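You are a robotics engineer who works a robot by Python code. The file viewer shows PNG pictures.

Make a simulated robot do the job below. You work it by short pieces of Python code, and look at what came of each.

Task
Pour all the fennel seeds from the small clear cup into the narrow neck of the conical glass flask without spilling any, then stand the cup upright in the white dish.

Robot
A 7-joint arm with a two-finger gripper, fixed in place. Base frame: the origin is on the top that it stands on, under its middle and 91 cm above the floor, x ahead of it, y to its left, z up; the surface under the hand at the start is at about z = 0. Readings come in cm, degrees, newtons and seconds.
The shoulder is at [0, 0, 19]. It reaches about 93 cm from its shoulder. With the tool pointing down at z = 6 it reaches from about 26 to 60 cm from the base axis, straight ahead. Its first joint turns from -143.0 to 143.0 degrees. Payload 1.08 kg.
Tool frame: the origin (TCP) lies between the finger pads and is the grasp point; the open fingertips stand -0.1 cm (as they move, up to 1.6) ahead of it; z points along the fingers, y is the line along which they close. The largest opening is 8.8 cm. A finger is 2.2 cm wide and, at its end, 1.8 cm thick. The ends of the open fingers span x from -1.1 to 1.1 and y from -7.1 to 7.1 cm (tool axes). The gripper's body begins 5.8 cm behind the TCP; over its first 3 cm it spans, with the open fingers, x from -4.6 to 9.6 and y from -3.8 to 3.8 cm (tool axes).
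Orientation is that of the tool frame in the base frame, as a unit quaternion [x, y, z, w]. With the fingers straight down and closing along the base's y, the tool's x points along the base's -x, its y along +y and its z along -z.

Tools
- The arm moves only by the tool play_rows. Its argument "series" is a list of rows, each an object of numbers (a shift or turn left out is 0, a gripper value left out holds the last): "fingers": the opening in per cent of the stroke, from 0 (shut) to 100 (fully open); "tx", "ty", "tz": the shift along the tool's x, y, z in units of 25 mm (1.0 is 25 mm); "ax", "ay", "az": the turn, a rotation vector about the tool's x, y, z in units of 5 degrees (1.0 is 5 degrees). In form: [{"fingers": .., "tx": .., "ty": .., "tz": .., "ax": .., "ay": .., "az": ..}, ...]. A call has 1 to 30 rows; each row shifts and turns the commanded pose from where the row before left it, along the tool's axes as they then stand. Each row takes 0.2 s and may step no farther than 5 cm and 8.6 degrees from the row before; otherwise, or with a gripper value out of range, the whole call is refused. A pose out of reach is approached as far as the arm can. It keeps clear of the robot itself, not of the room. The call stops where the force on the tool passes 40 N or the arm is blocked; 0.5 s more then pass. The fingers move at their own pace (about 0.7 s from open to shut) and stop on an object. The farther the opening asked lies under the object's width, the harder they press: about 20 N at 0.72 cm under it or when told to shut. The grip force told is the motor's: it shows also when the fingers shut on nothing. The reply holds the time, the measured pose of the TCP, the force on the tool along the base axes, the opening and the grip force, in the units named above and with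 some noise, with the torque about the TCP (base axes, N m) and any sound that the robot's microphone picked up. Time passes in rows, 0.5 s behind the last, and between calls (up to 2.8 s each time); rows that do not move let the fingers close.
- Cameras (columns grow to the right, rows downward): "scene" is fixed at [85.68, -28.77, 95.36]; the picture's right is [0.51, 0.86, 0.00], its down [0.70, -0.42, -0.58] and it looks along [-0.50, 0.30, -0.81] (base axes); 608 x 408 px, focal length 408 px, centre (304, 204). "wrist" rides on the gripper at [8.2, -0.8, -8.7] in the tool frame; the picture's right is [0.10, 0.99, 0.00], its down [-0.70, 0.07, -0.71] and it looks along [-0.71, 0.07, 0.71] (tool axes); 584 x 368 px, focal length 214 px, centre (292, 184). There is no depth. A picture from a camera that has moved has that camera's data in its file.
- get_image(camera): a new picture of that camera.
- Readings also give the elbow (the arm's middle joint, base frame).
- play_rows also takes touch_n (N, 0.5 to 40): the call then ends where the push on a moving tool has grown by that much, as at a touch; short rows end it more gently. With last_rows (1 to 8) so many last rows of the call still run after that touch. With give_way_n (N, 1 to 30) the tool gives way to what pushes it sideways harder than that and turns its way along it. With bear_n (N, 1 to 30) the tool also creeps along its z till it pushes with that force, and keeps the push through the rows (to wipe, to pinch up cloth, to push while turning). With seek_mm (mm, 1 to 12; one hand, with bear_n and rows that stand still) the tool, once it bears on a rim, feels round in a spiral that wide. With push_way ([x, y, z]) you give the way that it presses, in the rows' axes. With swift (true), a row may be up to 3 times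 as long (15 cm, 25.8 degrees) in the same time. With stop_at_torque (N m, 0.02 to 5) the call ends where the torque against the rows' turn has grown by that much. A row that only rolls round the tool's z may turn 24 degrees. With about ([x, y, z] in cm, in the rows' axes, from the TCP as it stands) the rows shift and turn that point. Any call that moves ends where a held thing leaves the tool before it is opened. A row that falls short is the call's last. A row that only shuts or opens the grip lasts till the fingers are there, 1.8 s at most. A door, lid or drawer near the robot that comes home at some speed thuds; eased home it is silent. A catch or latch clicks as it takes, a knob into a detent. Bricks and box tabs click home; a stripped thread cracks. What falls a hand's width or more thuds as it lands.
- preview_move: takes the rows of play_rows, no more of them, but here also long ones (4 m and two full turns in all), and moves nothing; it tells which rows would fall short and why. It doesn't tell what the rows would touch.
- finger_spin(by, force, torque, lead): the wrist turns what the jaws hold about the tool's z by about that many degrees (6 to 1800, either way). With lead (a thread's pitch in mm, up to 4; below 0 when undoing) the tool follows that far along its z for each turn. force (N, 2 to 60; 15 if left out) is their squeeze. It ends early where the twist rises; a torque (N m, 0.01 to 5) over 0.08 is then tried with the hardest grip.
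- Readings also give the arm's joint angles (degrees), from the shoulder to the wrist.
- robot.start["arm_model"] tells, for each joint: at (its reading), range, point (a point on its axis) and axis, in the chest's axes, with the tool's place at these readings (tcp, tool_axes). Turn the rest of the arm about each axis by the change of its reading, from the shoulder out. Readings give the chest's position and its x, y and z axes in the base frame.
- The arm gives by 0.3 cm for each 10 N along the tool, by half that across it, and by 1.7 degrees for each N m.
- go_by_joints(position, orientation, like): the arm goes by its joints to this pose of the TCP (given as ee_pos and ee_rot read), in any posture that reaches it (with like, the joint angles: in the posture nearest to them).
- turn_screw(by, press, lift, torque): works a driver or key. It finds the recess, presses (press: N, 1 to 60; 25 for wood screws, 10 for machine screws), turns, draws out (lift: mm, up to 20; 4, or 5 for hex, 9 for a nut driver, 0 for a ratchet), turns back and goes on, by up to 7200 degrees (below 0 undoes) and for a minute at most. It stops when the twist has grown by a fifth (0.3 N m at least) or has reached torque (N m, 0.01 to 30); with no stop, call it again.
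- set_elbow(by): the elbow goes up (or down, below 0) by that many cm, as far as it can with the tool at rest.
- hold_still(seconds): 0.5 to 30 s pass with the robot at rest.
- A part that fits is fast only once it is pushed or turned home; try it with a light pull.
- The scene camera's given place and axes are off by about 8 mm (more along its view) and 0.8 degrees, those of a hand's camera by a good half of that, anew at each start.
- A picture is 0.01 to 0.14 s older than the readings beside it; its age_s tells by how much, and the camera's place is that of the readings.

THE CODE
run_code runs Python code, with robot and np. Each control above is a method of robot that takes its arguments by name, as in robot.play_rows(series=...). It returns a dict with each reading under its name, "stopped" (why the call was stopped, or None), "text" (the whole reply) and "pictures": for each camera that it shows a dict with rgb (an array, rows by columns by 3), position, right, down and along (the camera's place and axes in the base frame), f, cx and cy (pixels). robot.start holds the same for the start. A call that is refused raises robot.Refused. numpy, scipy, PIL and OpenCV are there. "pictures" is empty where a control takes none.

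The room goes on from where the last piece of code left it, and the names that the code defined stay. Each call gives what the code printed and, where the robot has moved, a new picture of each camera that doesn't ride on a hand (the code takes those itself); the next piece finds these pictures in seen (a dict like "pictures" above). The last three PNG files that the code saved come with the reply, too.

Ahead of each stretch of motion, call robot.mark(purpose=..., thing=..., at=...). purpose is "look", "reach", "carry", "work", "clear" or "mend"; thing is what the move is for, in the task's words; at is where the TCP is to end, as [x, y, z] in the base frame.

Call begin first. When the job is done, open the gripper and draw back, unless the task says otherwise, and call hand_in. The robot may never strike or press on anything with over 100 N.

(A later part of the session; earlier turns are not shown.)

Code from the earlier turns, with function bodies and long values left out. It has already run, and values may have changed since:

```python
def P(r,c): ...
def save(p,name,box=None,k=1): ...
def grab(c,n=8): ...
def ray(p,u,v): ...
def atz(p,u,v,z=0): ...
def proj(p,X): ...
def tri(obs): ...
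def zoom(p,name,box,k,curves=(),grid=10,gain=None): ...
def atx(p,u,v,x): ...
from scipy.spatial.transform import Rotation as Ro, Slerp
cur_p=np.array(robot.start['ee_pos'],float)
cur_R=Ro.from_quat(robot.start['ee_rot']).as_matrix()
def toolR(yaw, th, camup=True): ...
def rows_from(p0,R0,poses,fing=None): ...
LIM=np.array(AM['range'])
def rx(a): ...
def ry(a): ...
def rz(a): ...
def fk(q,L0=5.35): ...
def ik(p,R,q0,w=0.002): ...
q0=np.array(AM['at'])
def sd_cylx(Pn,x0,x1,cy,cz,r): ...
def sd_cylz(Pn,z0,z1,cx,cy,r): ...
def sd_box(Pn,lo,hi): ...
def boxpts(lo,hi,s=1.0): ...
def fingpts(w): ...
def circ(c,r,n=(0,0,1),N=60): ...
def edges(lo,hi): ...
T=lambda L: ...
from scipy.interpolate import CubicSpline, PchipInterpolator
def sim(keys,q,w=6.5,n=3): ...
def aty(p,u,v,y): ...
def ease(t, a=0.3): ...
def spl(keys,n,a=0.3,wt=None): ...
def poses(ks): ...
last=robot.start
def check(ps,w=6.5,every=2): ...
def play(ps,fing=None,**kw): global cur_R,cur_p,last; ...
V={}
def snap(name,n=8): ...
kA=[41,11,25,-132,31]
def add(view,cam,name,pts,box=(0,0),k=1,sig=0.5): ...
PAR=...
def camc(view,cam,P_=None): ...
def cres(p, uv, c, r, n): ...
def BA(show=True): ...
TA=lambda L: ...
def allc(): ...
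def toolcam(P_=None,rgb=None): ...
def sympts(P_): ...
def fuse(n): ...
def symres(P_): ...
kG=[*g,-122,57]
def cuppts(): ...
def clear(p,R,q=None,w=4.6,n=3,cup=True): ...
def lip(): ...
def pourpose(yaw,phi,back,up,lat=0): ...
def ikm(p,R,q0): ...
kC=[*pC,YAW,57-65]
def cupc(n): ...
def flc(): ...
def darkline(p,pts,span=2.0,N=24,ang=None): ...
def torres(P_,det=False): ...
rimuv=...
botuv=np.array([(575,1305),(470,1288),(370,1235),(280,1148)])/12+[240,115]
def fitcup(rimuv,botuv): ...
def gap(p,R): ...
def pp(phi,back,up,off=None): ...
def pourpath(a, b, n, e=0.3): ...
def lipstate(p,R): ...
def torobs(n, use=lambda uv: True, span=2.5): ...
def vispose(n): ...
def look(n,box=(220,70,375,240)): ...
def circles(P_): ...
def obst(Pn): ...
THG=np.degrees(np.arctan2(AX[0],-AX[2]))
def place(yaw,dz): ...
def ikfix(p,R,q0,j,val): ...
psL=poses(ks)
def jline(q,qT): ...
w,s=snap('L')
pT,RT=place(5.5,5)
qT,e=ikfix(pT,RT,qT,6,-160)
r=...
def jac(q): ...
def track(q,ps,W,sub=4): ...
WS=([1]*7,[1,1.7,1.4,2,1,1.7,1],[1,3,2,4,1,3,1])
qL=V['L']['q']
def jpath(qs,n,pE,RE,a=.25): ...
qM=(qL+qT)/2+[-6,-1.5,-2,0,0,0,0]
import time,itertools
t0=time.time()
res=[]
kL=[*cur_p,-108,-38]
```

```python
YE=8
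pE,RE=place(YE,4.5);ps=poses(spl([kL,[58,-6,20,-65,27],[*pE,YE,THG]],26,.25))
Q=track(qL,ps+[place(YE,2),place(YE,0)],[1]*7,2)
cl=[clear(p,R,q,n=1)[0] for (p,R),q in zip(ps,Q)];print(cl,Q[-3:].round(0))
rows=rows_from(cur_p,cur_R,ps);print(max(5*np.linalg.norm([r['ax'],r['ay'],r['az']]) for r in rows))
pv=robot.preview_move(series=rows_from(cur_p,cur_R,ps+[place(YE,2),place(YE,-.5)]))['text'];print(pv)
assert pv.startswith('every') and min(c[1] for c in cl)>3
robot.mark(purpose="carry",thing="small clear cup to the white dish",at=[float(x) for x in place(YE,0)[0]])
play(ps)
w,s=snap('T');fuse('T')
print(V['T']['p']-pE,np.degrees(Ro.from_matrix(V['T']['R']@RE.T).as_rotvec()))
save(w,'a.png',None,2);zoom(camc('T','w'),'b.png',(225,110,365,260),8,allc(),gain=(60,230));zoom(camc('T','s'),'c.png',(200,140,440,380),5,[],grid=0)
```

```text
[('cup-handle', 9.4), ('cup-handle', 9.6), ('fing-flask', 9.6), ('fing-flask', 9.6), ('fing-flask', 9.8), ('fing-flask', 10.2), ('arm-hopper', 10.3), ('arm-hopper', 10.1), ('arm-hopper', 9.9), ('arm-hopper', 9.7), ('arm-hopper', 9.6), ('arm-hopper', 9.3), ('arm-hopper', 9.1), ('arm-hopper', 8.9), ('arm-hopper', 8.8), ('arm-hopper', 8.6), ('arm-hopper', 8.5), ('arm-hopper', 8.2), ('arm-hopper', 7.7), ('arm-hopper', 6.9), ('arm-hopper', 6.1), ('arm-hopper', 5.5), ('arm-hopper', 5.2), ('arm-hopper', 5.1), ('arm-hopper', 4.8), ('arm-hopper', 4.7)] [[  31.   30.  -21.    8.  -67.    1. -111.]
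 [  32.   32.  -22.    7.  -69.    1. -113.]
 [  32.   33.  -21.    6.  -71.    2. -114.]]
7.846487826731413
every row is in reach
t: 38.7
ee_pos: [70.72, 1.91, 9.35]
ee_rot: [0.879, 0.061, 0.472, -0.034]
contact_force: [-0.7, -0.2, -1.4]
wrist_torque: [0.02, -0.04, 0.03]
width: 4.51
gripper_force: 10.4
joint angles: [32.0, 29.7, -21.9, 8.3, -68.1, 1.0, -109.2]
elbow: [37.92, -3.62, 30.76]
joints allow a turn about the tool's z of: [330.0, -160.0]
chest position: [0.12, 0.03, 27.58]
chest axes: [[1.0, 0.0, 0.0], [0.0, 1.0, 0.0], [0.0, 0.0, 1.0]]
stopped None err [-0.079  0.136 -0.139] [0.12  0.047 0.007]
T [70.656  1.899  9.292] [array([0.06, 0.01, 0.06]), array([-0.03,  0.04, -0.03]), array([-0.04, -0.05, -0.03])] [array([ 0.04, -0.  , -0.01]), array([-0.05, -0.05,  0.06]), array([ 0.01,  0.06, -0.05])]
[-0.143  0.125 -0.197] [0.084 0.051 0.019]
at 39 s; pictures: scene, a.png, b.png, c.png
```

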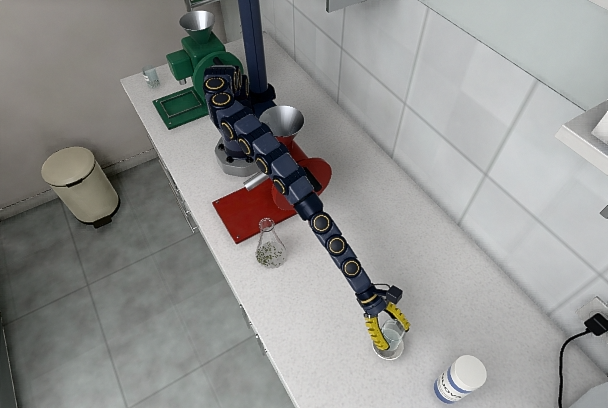

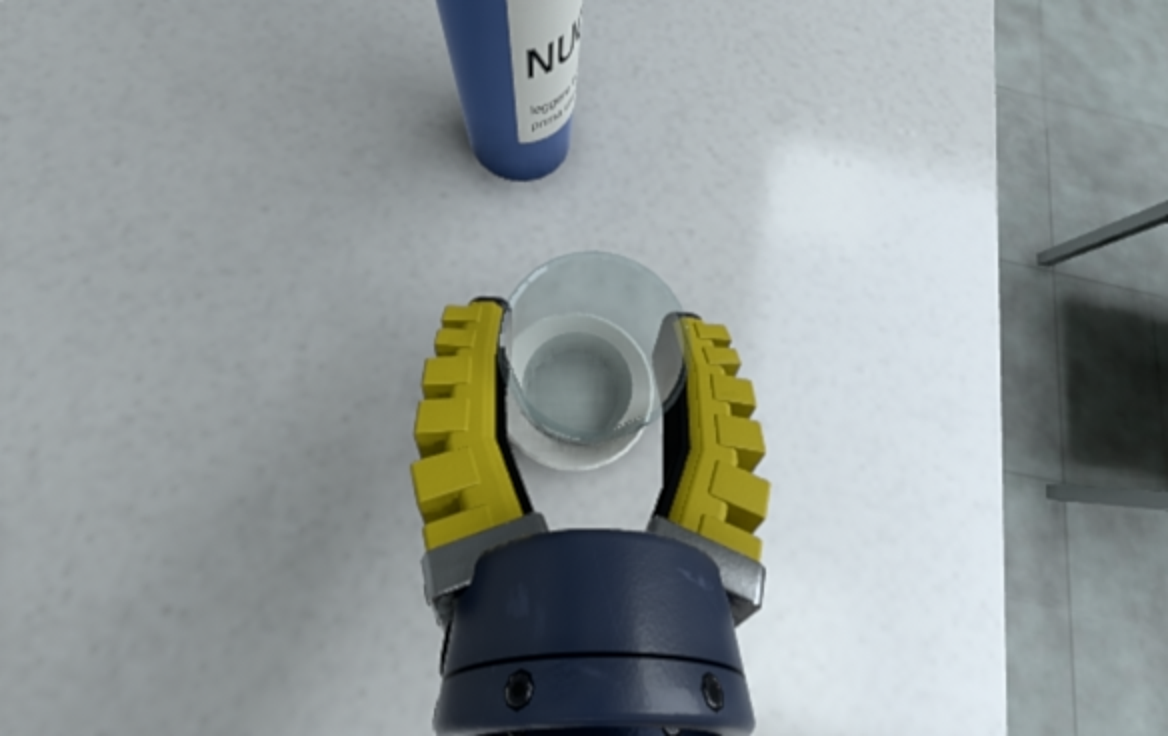

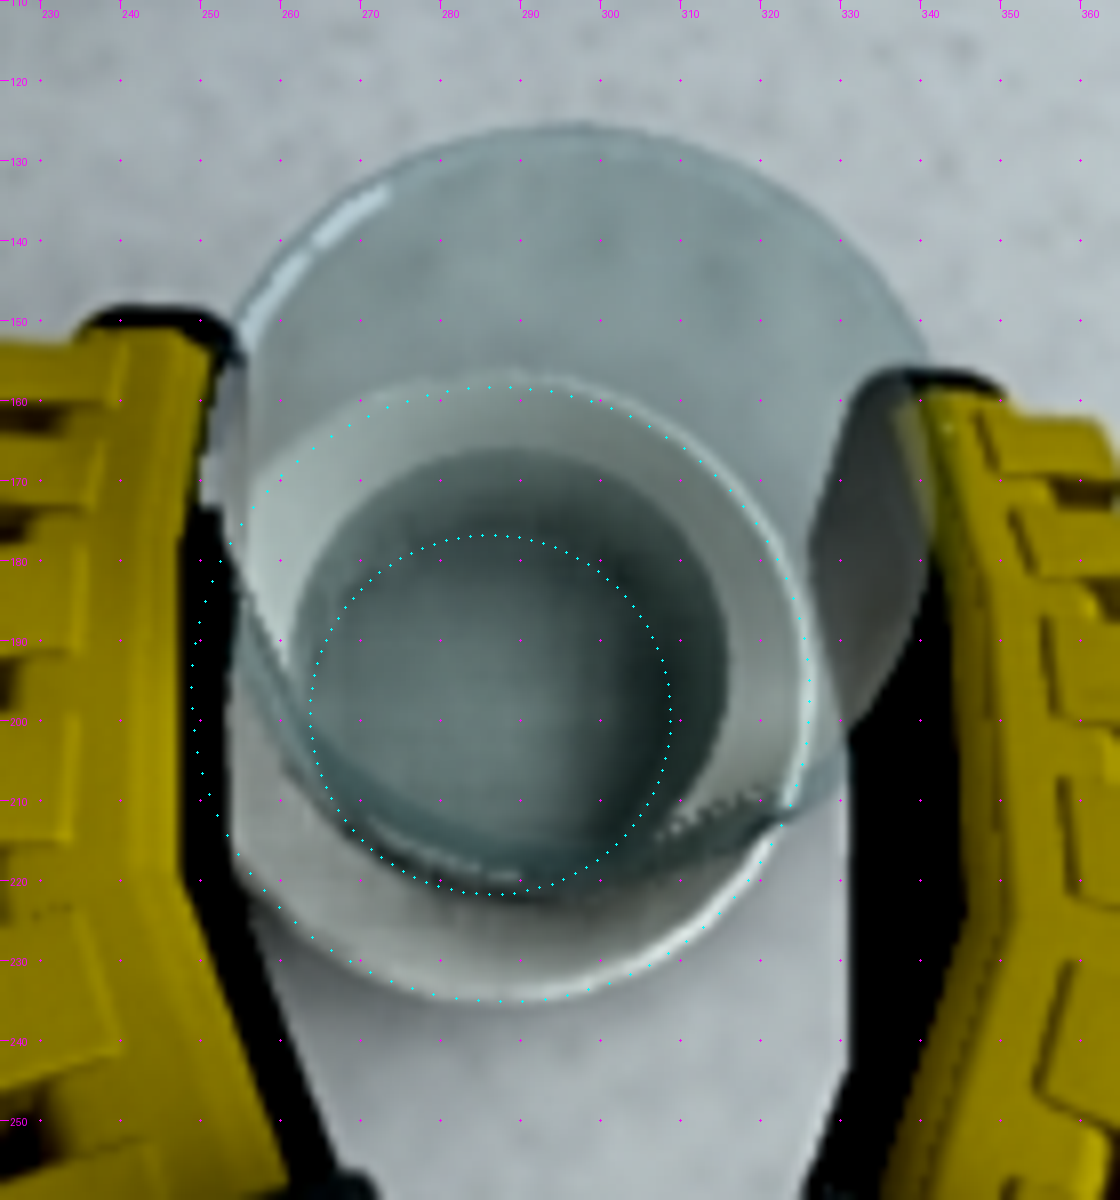

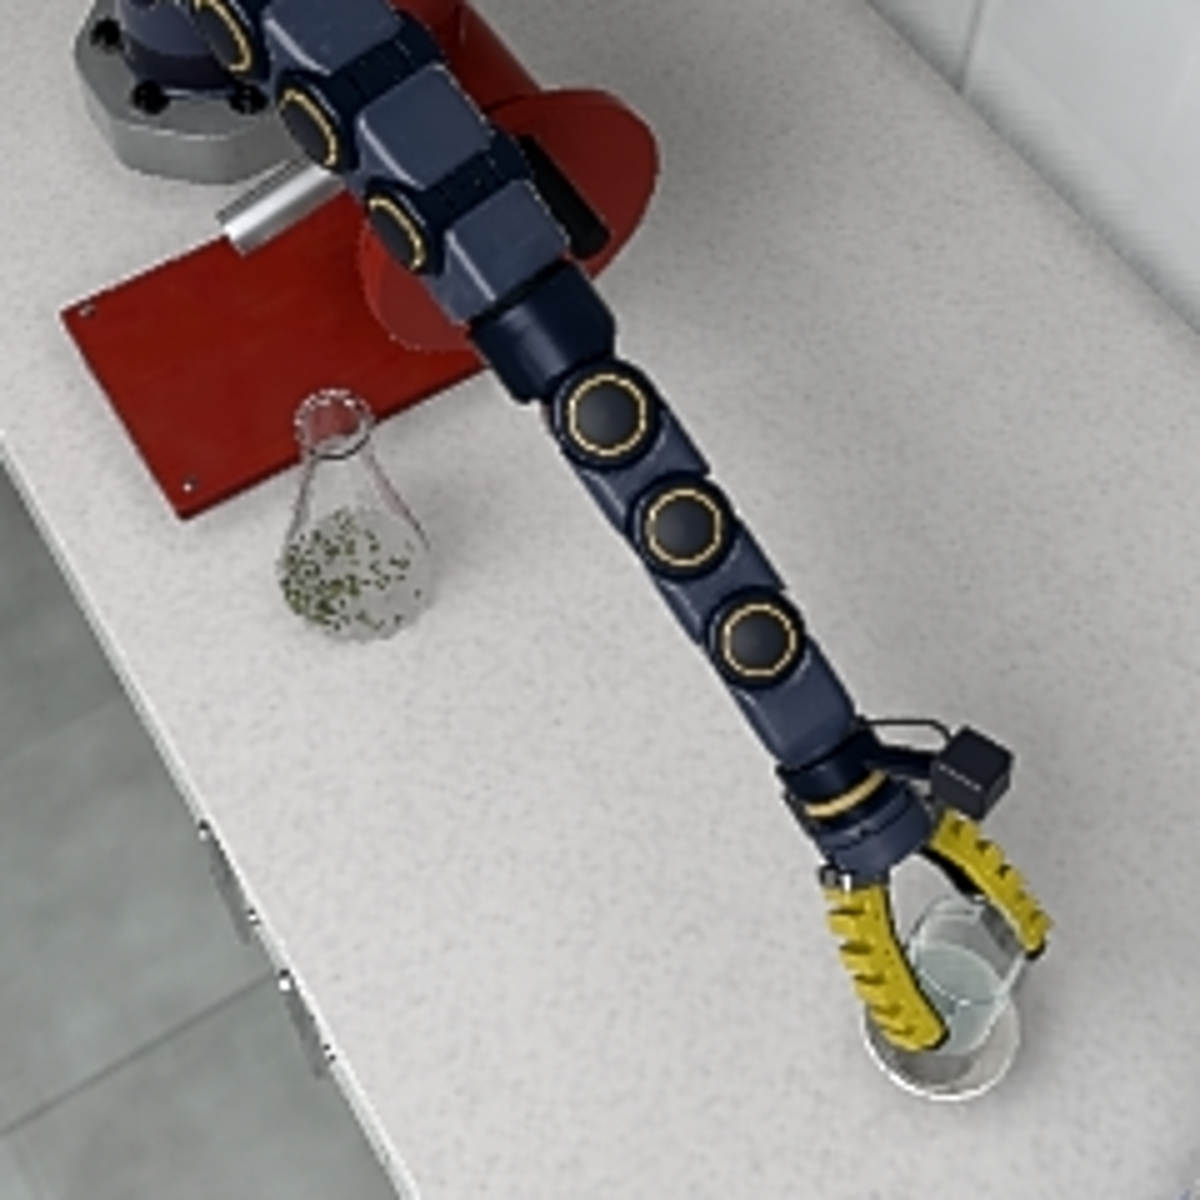

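```python
add('T','w','dr',[(500,378),(640,410),(745,495),(808,690),(760,860),(650,958),(520,996),(380,975),(290,915),(360,412)],(225,110),8,.4)
add('E','w','dr',[(90,350),(180,305),(400,337),(640,420),(798,545),(700,583)],(70,35),12,.6)
BA(False)
for k in ('wt','wr','cup','dish','vT'): print(k,PAR[k])
TC=toolcam();c=PAR['cup'];RC=c[2];HC=c[3];RIM,AX=fitcup(rimuv,botuv);BOT=RIM-AX*HC
pv_,Rv_=vispose('T');print('bottom',pv_+Rv_@BOT,'axis',np.degrees(Rv_@AX),'off',cur_p-pv_)
for n,nm in (('T','a.png'),('L','b.png')):
    zoom(toolcam(rgb=V[n]['w']['rgb']),nm,(240,115,355,240),9,[circ(RIM,RC,AX,90),circ(BOT,RC,AX,60)],gain=(60,220))
```

```text
wt [-0.167 -0.068 -0.746]
wr [0.069 0.206 0.58 ]
cup [32.238 11.528  2.363  7.059  2.348]
dish [70.719  1.784  2.87   3.461  0.436  2.265]
vT [ 0.001  0.006  0.018 -0.018 -0.002  0.   ]
[ 1.98  -0.006 -1.47  -0.    -0.001] [-0.012 -0.033] [ 0.3  0.2 -0.1 -0.3 -0.2 -0.4 -0.7 -0.   0.5  0.8  0.  -0.5  0.6  0.1
 -0.6 -0.3  0.6 -0.7  0.9 -0.3 -0.2  0.2 -0.1 -0.  -0. ]
bottom [70.51   1.879  4.676] axis [ 0.091 -0.003 57.296] off [ 0.149 -0.121  0.217]
at 39 s; pictures: a.png, b.png
```

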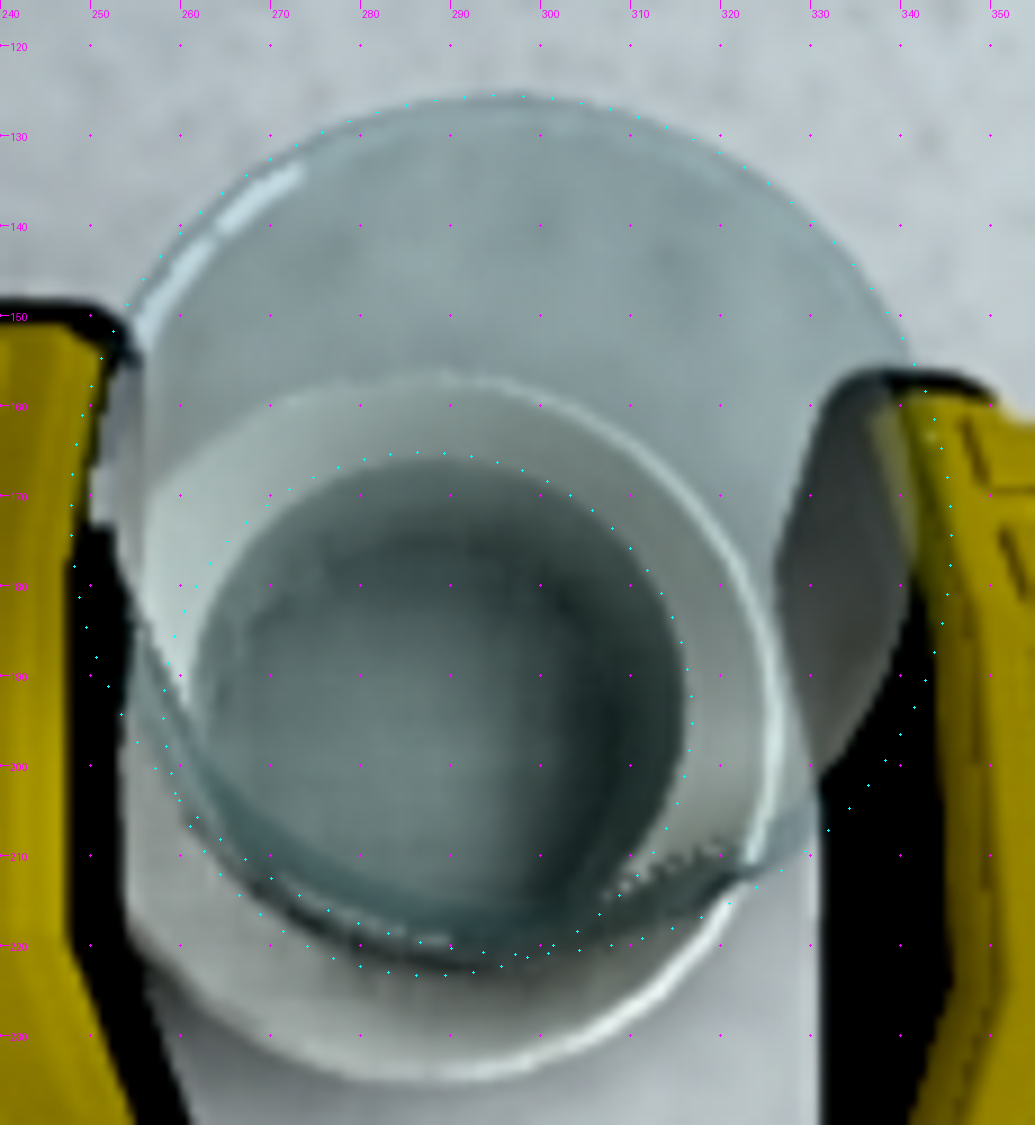

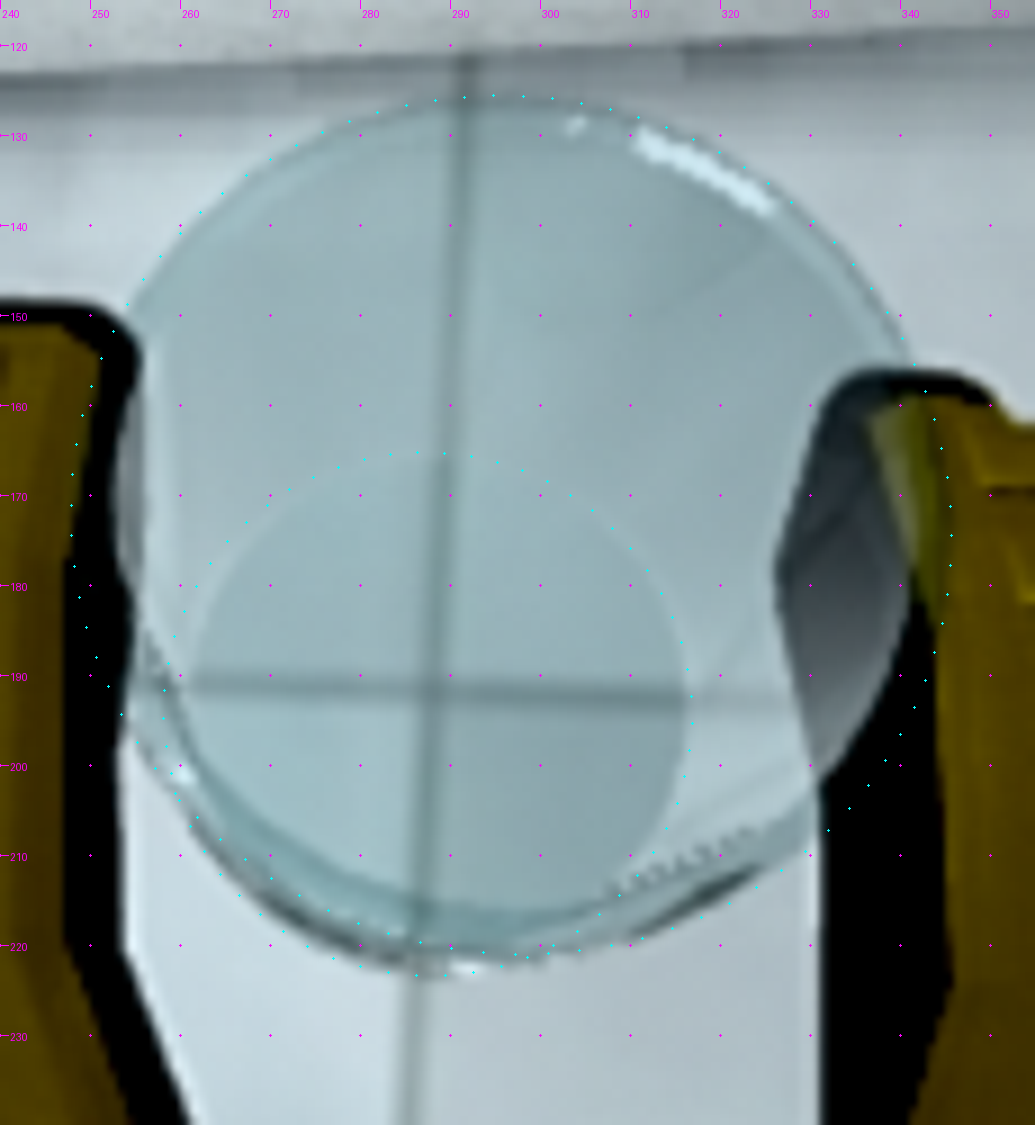

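```python
b=pv_+Rv_@BOT;dxy=np.r_[PAR['dish'][:2]-b[:2],0]
zs=np.r_[4.5,4.15,3.7,3.25,2.8,2.35,1.95,1.6,1.3,1.08,.92,.8,.7,.6,.5,.4,.3,.2,.1]
ps=[(cur_p+dxy*min(1,(i+1)/5)+[0,0,z-b[2]],cur_R) for i,z in enumerate(zs)]
Q=track(last['joint angles'],ps,[1]*7,1);print(Q[-1],clear(*ps[-1],Q[-1],n=4))
robot.mark(purpose="carry",thing="small clear cup into the white dish",at=[float(x) for x in place(YE,0)[0]])
play(ps,touch_n=2.5)
w,s=snap('U');fuse('U')
print('bottom',V['U']['p']+V['U']['R']@BOT)
zoom(camc('U','w'),'b.png',(225,110,365,260),8,allc()+cupc('U'),gain=(40,230));zoom(camc('U','s'),'c.png',(345,290,430,375),12,allc(),grid=0)
```

```text
[  30.637   33.204  -19.908    6.138  -71.855    1.414 -112.889] [('cup-table', 0.3), ('arm-hopper', 2.9), ('fing-table', 3.3), ('hand-table', 4.3)]
t: 43.0
ee_pos: [70.88, 1.67, 5.04]
ee_rot: [0.879, 0.061, 0.472, -0.034]
contact_force: [0.2, 0.3, 0.7]
wrist_torque: [0.01, 0.01, -0.01]
width: 4.51
gripper_force: 10.9
joint angles: [31.5, 33.0, -20.6, 6.3, -72.0, 1.5, -112.2]
elbow: [37.96, -4.21, 26.2]
joints allow a turn about the tool's z of: [330.0, -150.0]
chest position: [0.12, 0.03, 27.58]
chest axes: [[1.0, 0.0, 0.0], [0.0, 1.0, 0.0], [0.0, 0.0, 1.0]]
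stopped in row 19: the force on the tool changed by as much as was asked; the commanded pose now lies on the row's line, as far along as the tool got
stopped stopped in row 19: the force on the tool changed by as much as was asked; the commanded pose now lies on the row's line, as far along as the tool got err [-0.129 -0.009  0.127] [0.12  0.047 0.007]
U [70.894  1.773  5.074] [array([-0.01, -0.1 , -0.03]), array([ 0.09,  0.07, -0.06]), array([-0.07,  0.04,  0.09])] [array([ 0.05, -0.04, -0.03]), array([-0.06,  0.  ,  0.  ]), array([0.01, 0.04, 0.03])]
bottom [70.752  1.756  0.477]
at 43 s; pictures: scene, b.png, c.png
```

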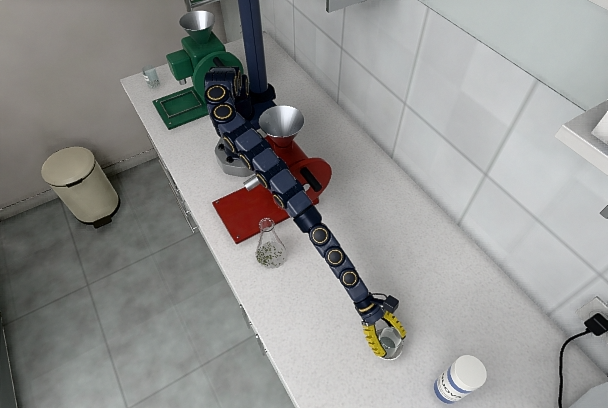

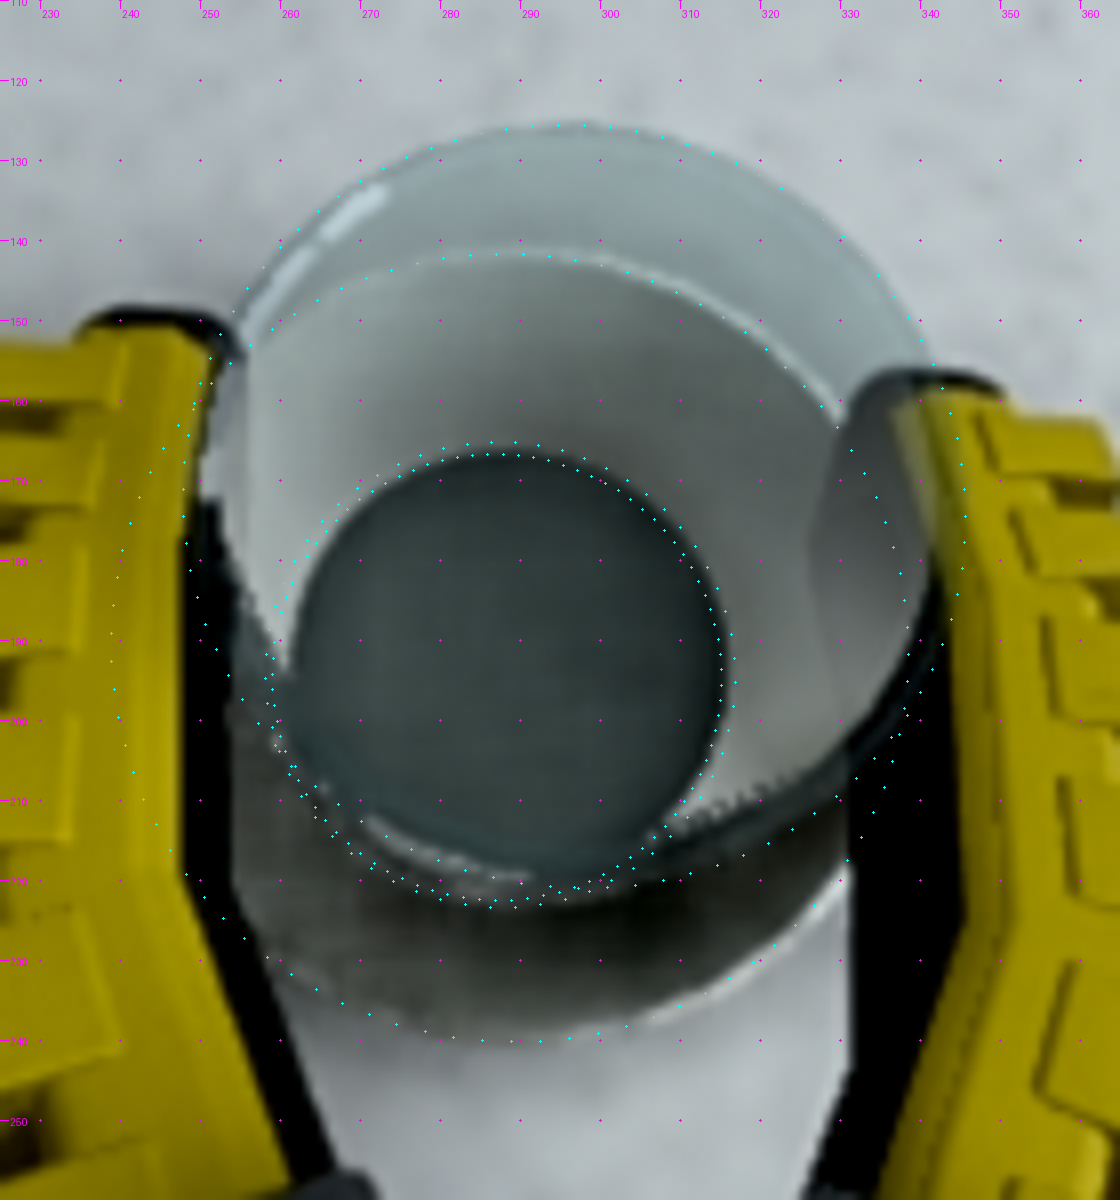

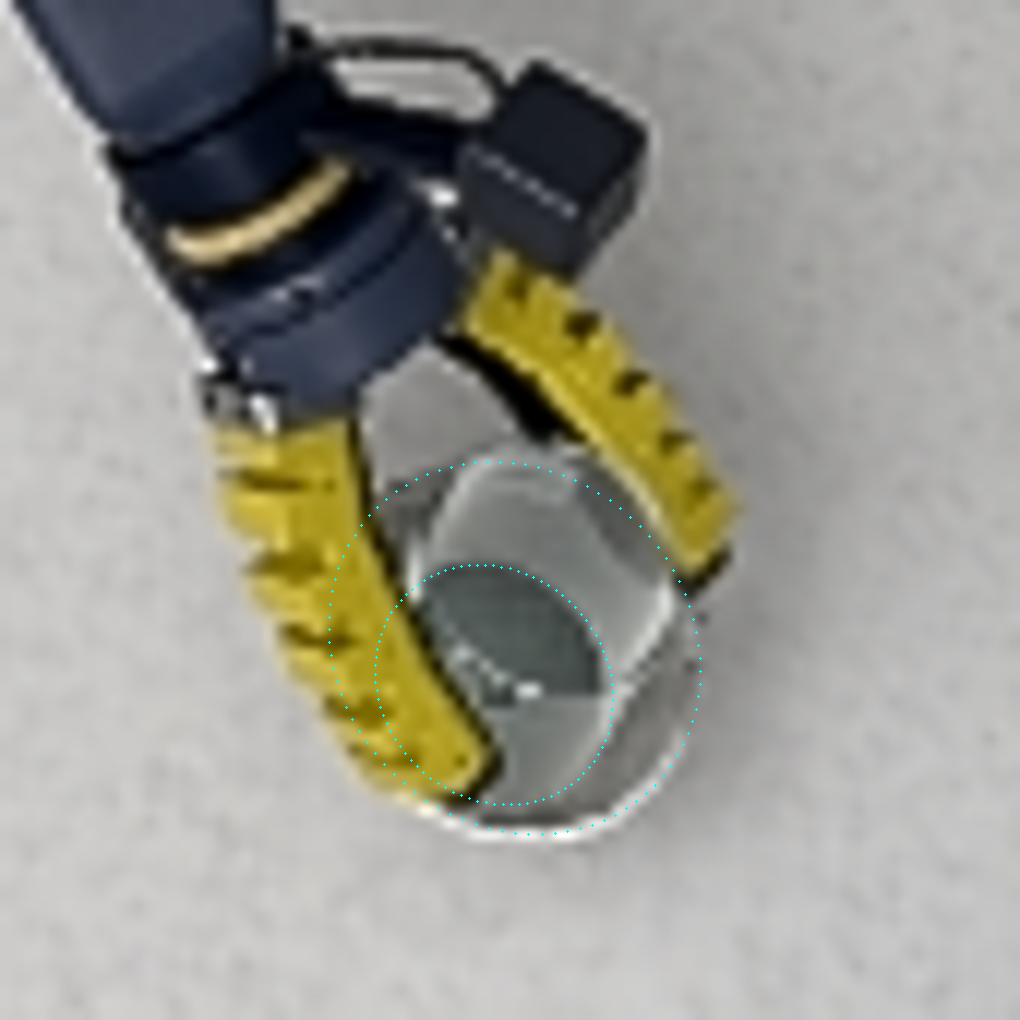

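```python
hd=np.array([np.cos(np.radians(YE)),np.sin(np.radians(YE)),0])
for bk,up in ((2,12),(4,12),(6,11)):
    ps=[(cur_p+(-hd*bk+[0,0,up])*t,cur_R) for t in ease(np.arange(1,10)/9,.35)]
    Q=track(last['joint angles'],ps,[1]*7,2);print(bk,up,Q[4].round(0),Q[-1].round(0),min(clear(p,R,q,7.5,n=1,cup=False)[0][1] for (p,R),q in zip(ps,Q)),robot.preview_move(series=rows_from(cur_p,cur_R,ps))['text'])
ps=[(cur_p,cur_R)]*4+[(cur_p+(-hd*3+[0,0,12])*t,cur_R) for t in ease(np.arange(1,10)/9,.35)]
Q=track(last['joint angles'],ps,[1]*7,2)
assert min(clear(p,R,q,7.5,n=1,cup=False)[0][1] for (p,R),q in zip(ps,Q))>2.5 and np.abs(np.diff(Q,axis=0)).max()<8
robot.mark(purpose="clear",thing="small clear cup",at=[float(x) for x in ps[-1][0]])
play(ps,fing=[54,63,74,85]+[85,85,88,92,96,100,100,100,100])
w,s=snap('Z',12);fuse('Z')
d=PAR['dish'];cc=[circ([d[0],d[1],d[4]+HC],RC,N=80),circ(d[:3],d[3],N=80)]
zoom(camc('Z','w'),'a.png',(220,100,370,250),7,cc,gain=(40,230));zoom(camc('Z','s'),'b.png',(345,290,430,375),12,cc,grid=0);zoom(camc('Z','s'),'c.png',(190,160,350,320),7,[],grid=0)
```

```text
2 12 [  35.   27.  -25.   10.  -66.    0. -106.] [  31.   23.  -23.   13.  -62.   -2. -102.] 3.3 every row is in reach
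4 12 [  42.   27.  -29.    9.  -65.    1. -105.] [ 42.  22. -31.  12. -58.  -2. -98.] 3.3 every row is in reach
6 11 [  48.   28.  -33.    9.  -66.    2. -104.] [ 54.  21. -36.  11. -55.  -1. -94.] 3.4 every row is in reach
t: 46.7
ee_pos: [67.87, 1.45, 17.07]
ee_rot: [0.878, 0.061, 0.474, -0.033]
contact_force: [0.2, 0.1, 0.0]
wrist_torque: [-0.02, 0.03, 0.02]
width: 8.8
gripper_force: 0.0
joint angles: [37.3, 22.2, -28.0, 12.5, -60.8, -1.5, -98.7]
elbow: [35.13, -1.83, 39.31]
joints allow a turn about the tool's z of: [320.0, -170.0]
chest position: [0.12, 0.03, 27.58]
chest axes: [[1.0, 0.0, 0.0], [0.0, 1.0, 0.0], [0.0, 0.0, 1.0]]
stopped None err [-0.039  0.198  0.03 ] [-0.083 -0.262 -0.055]
Z [67.835  1.459 17.059] [array([ 0.04, -0.01,  0.01]), array([-0.  ,  0.03, -0.04]), array([-0.03, -0.02,  0.03])] [array([-0.01, -0.12, -0.05]), array([-0.01, -0.01, -0.03]), array([0.01, 0.12, 0.08])]
at 47 s; pictures: scene, a.png, b.png, c.png
```

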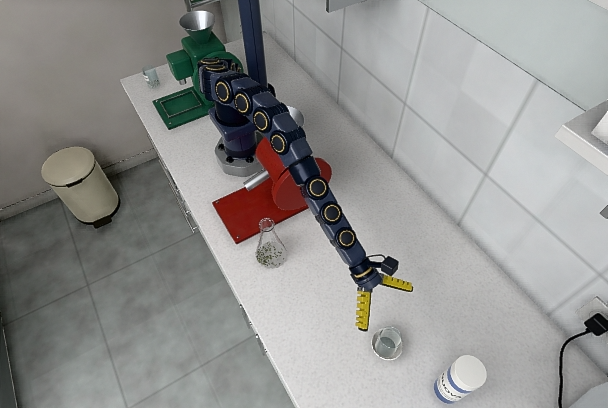

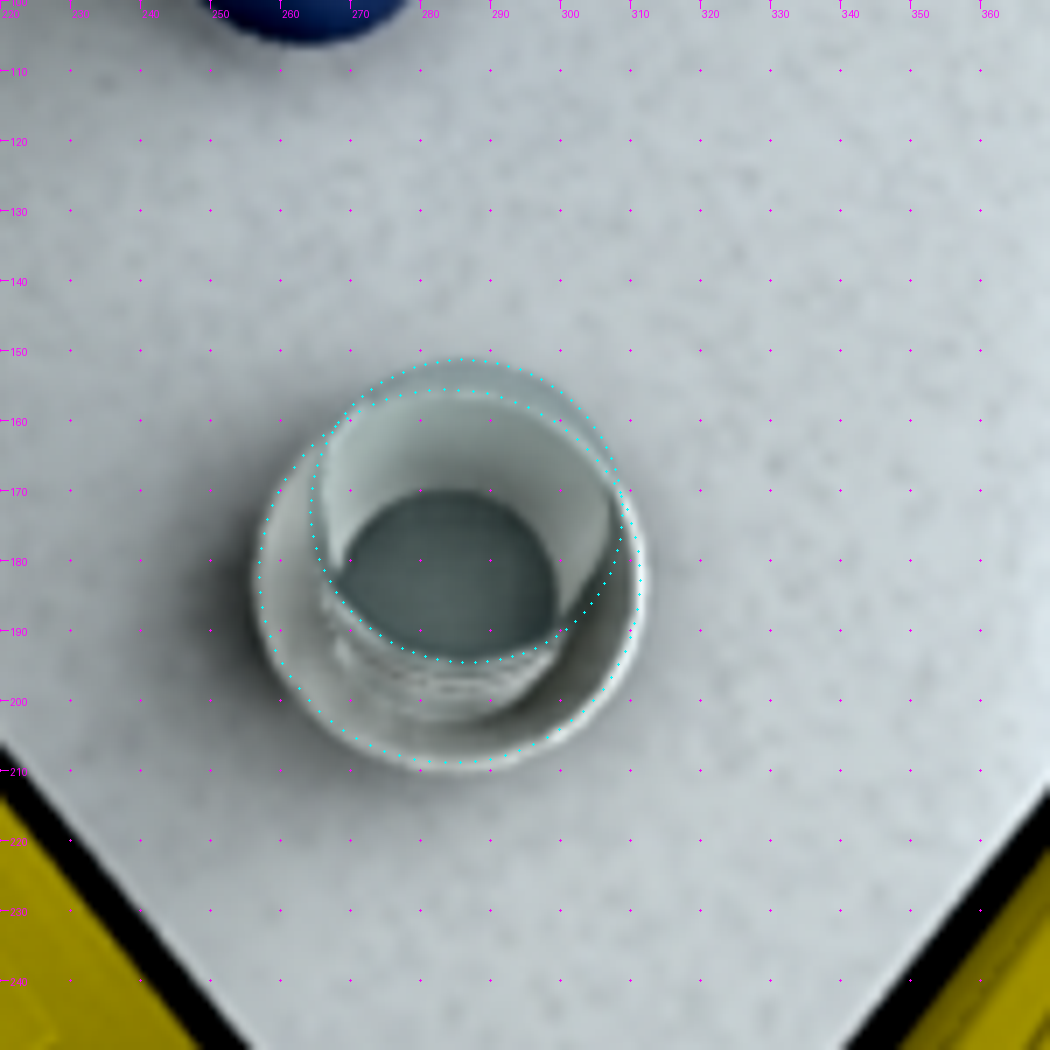

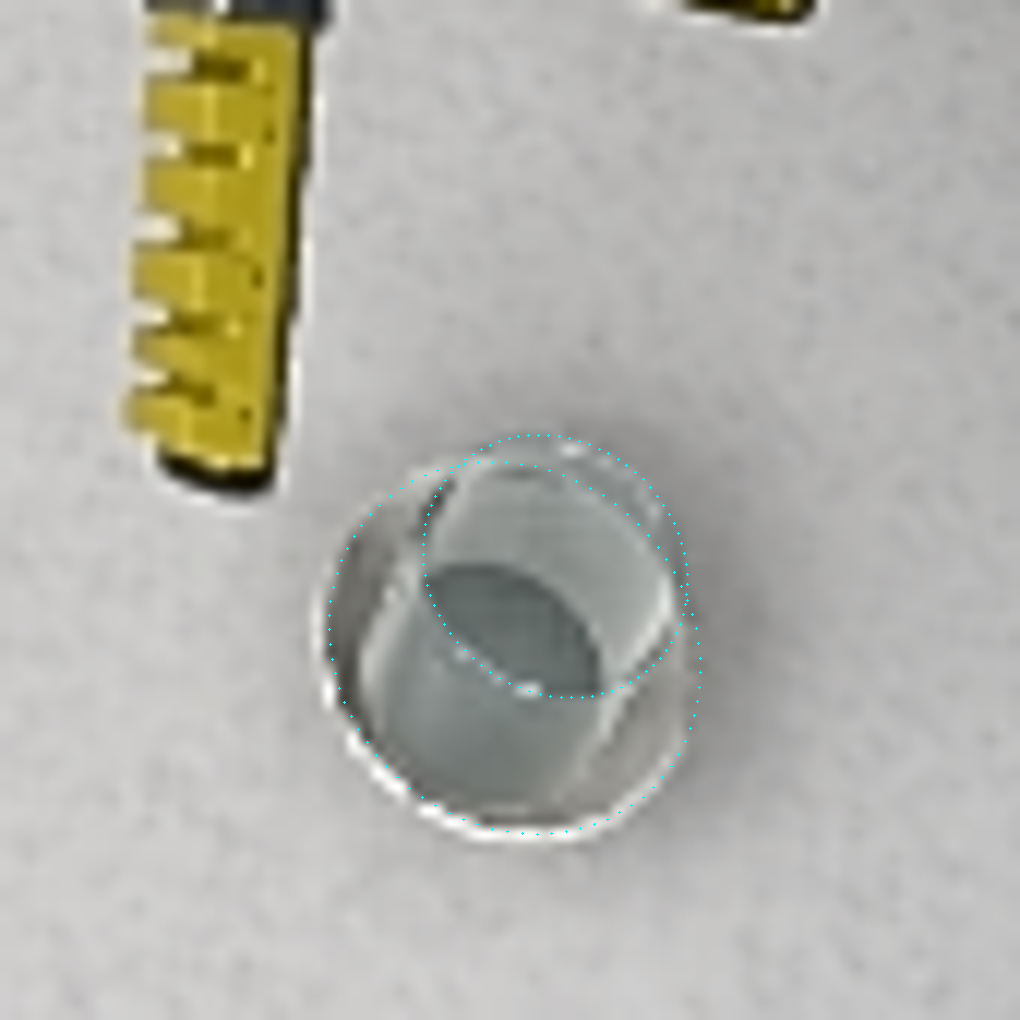

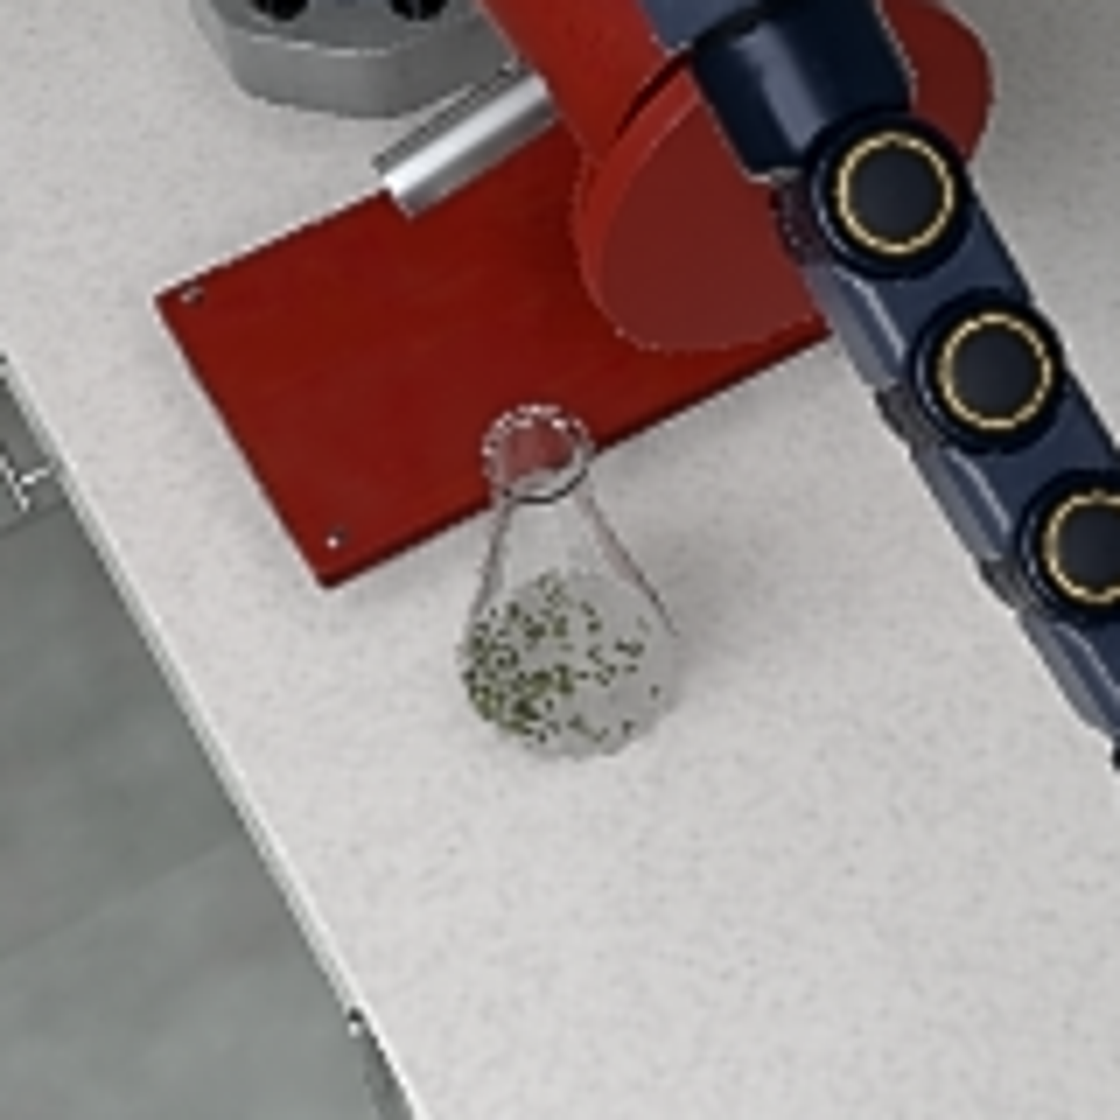

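Request:
hand_in()

```text
Handed in.
```

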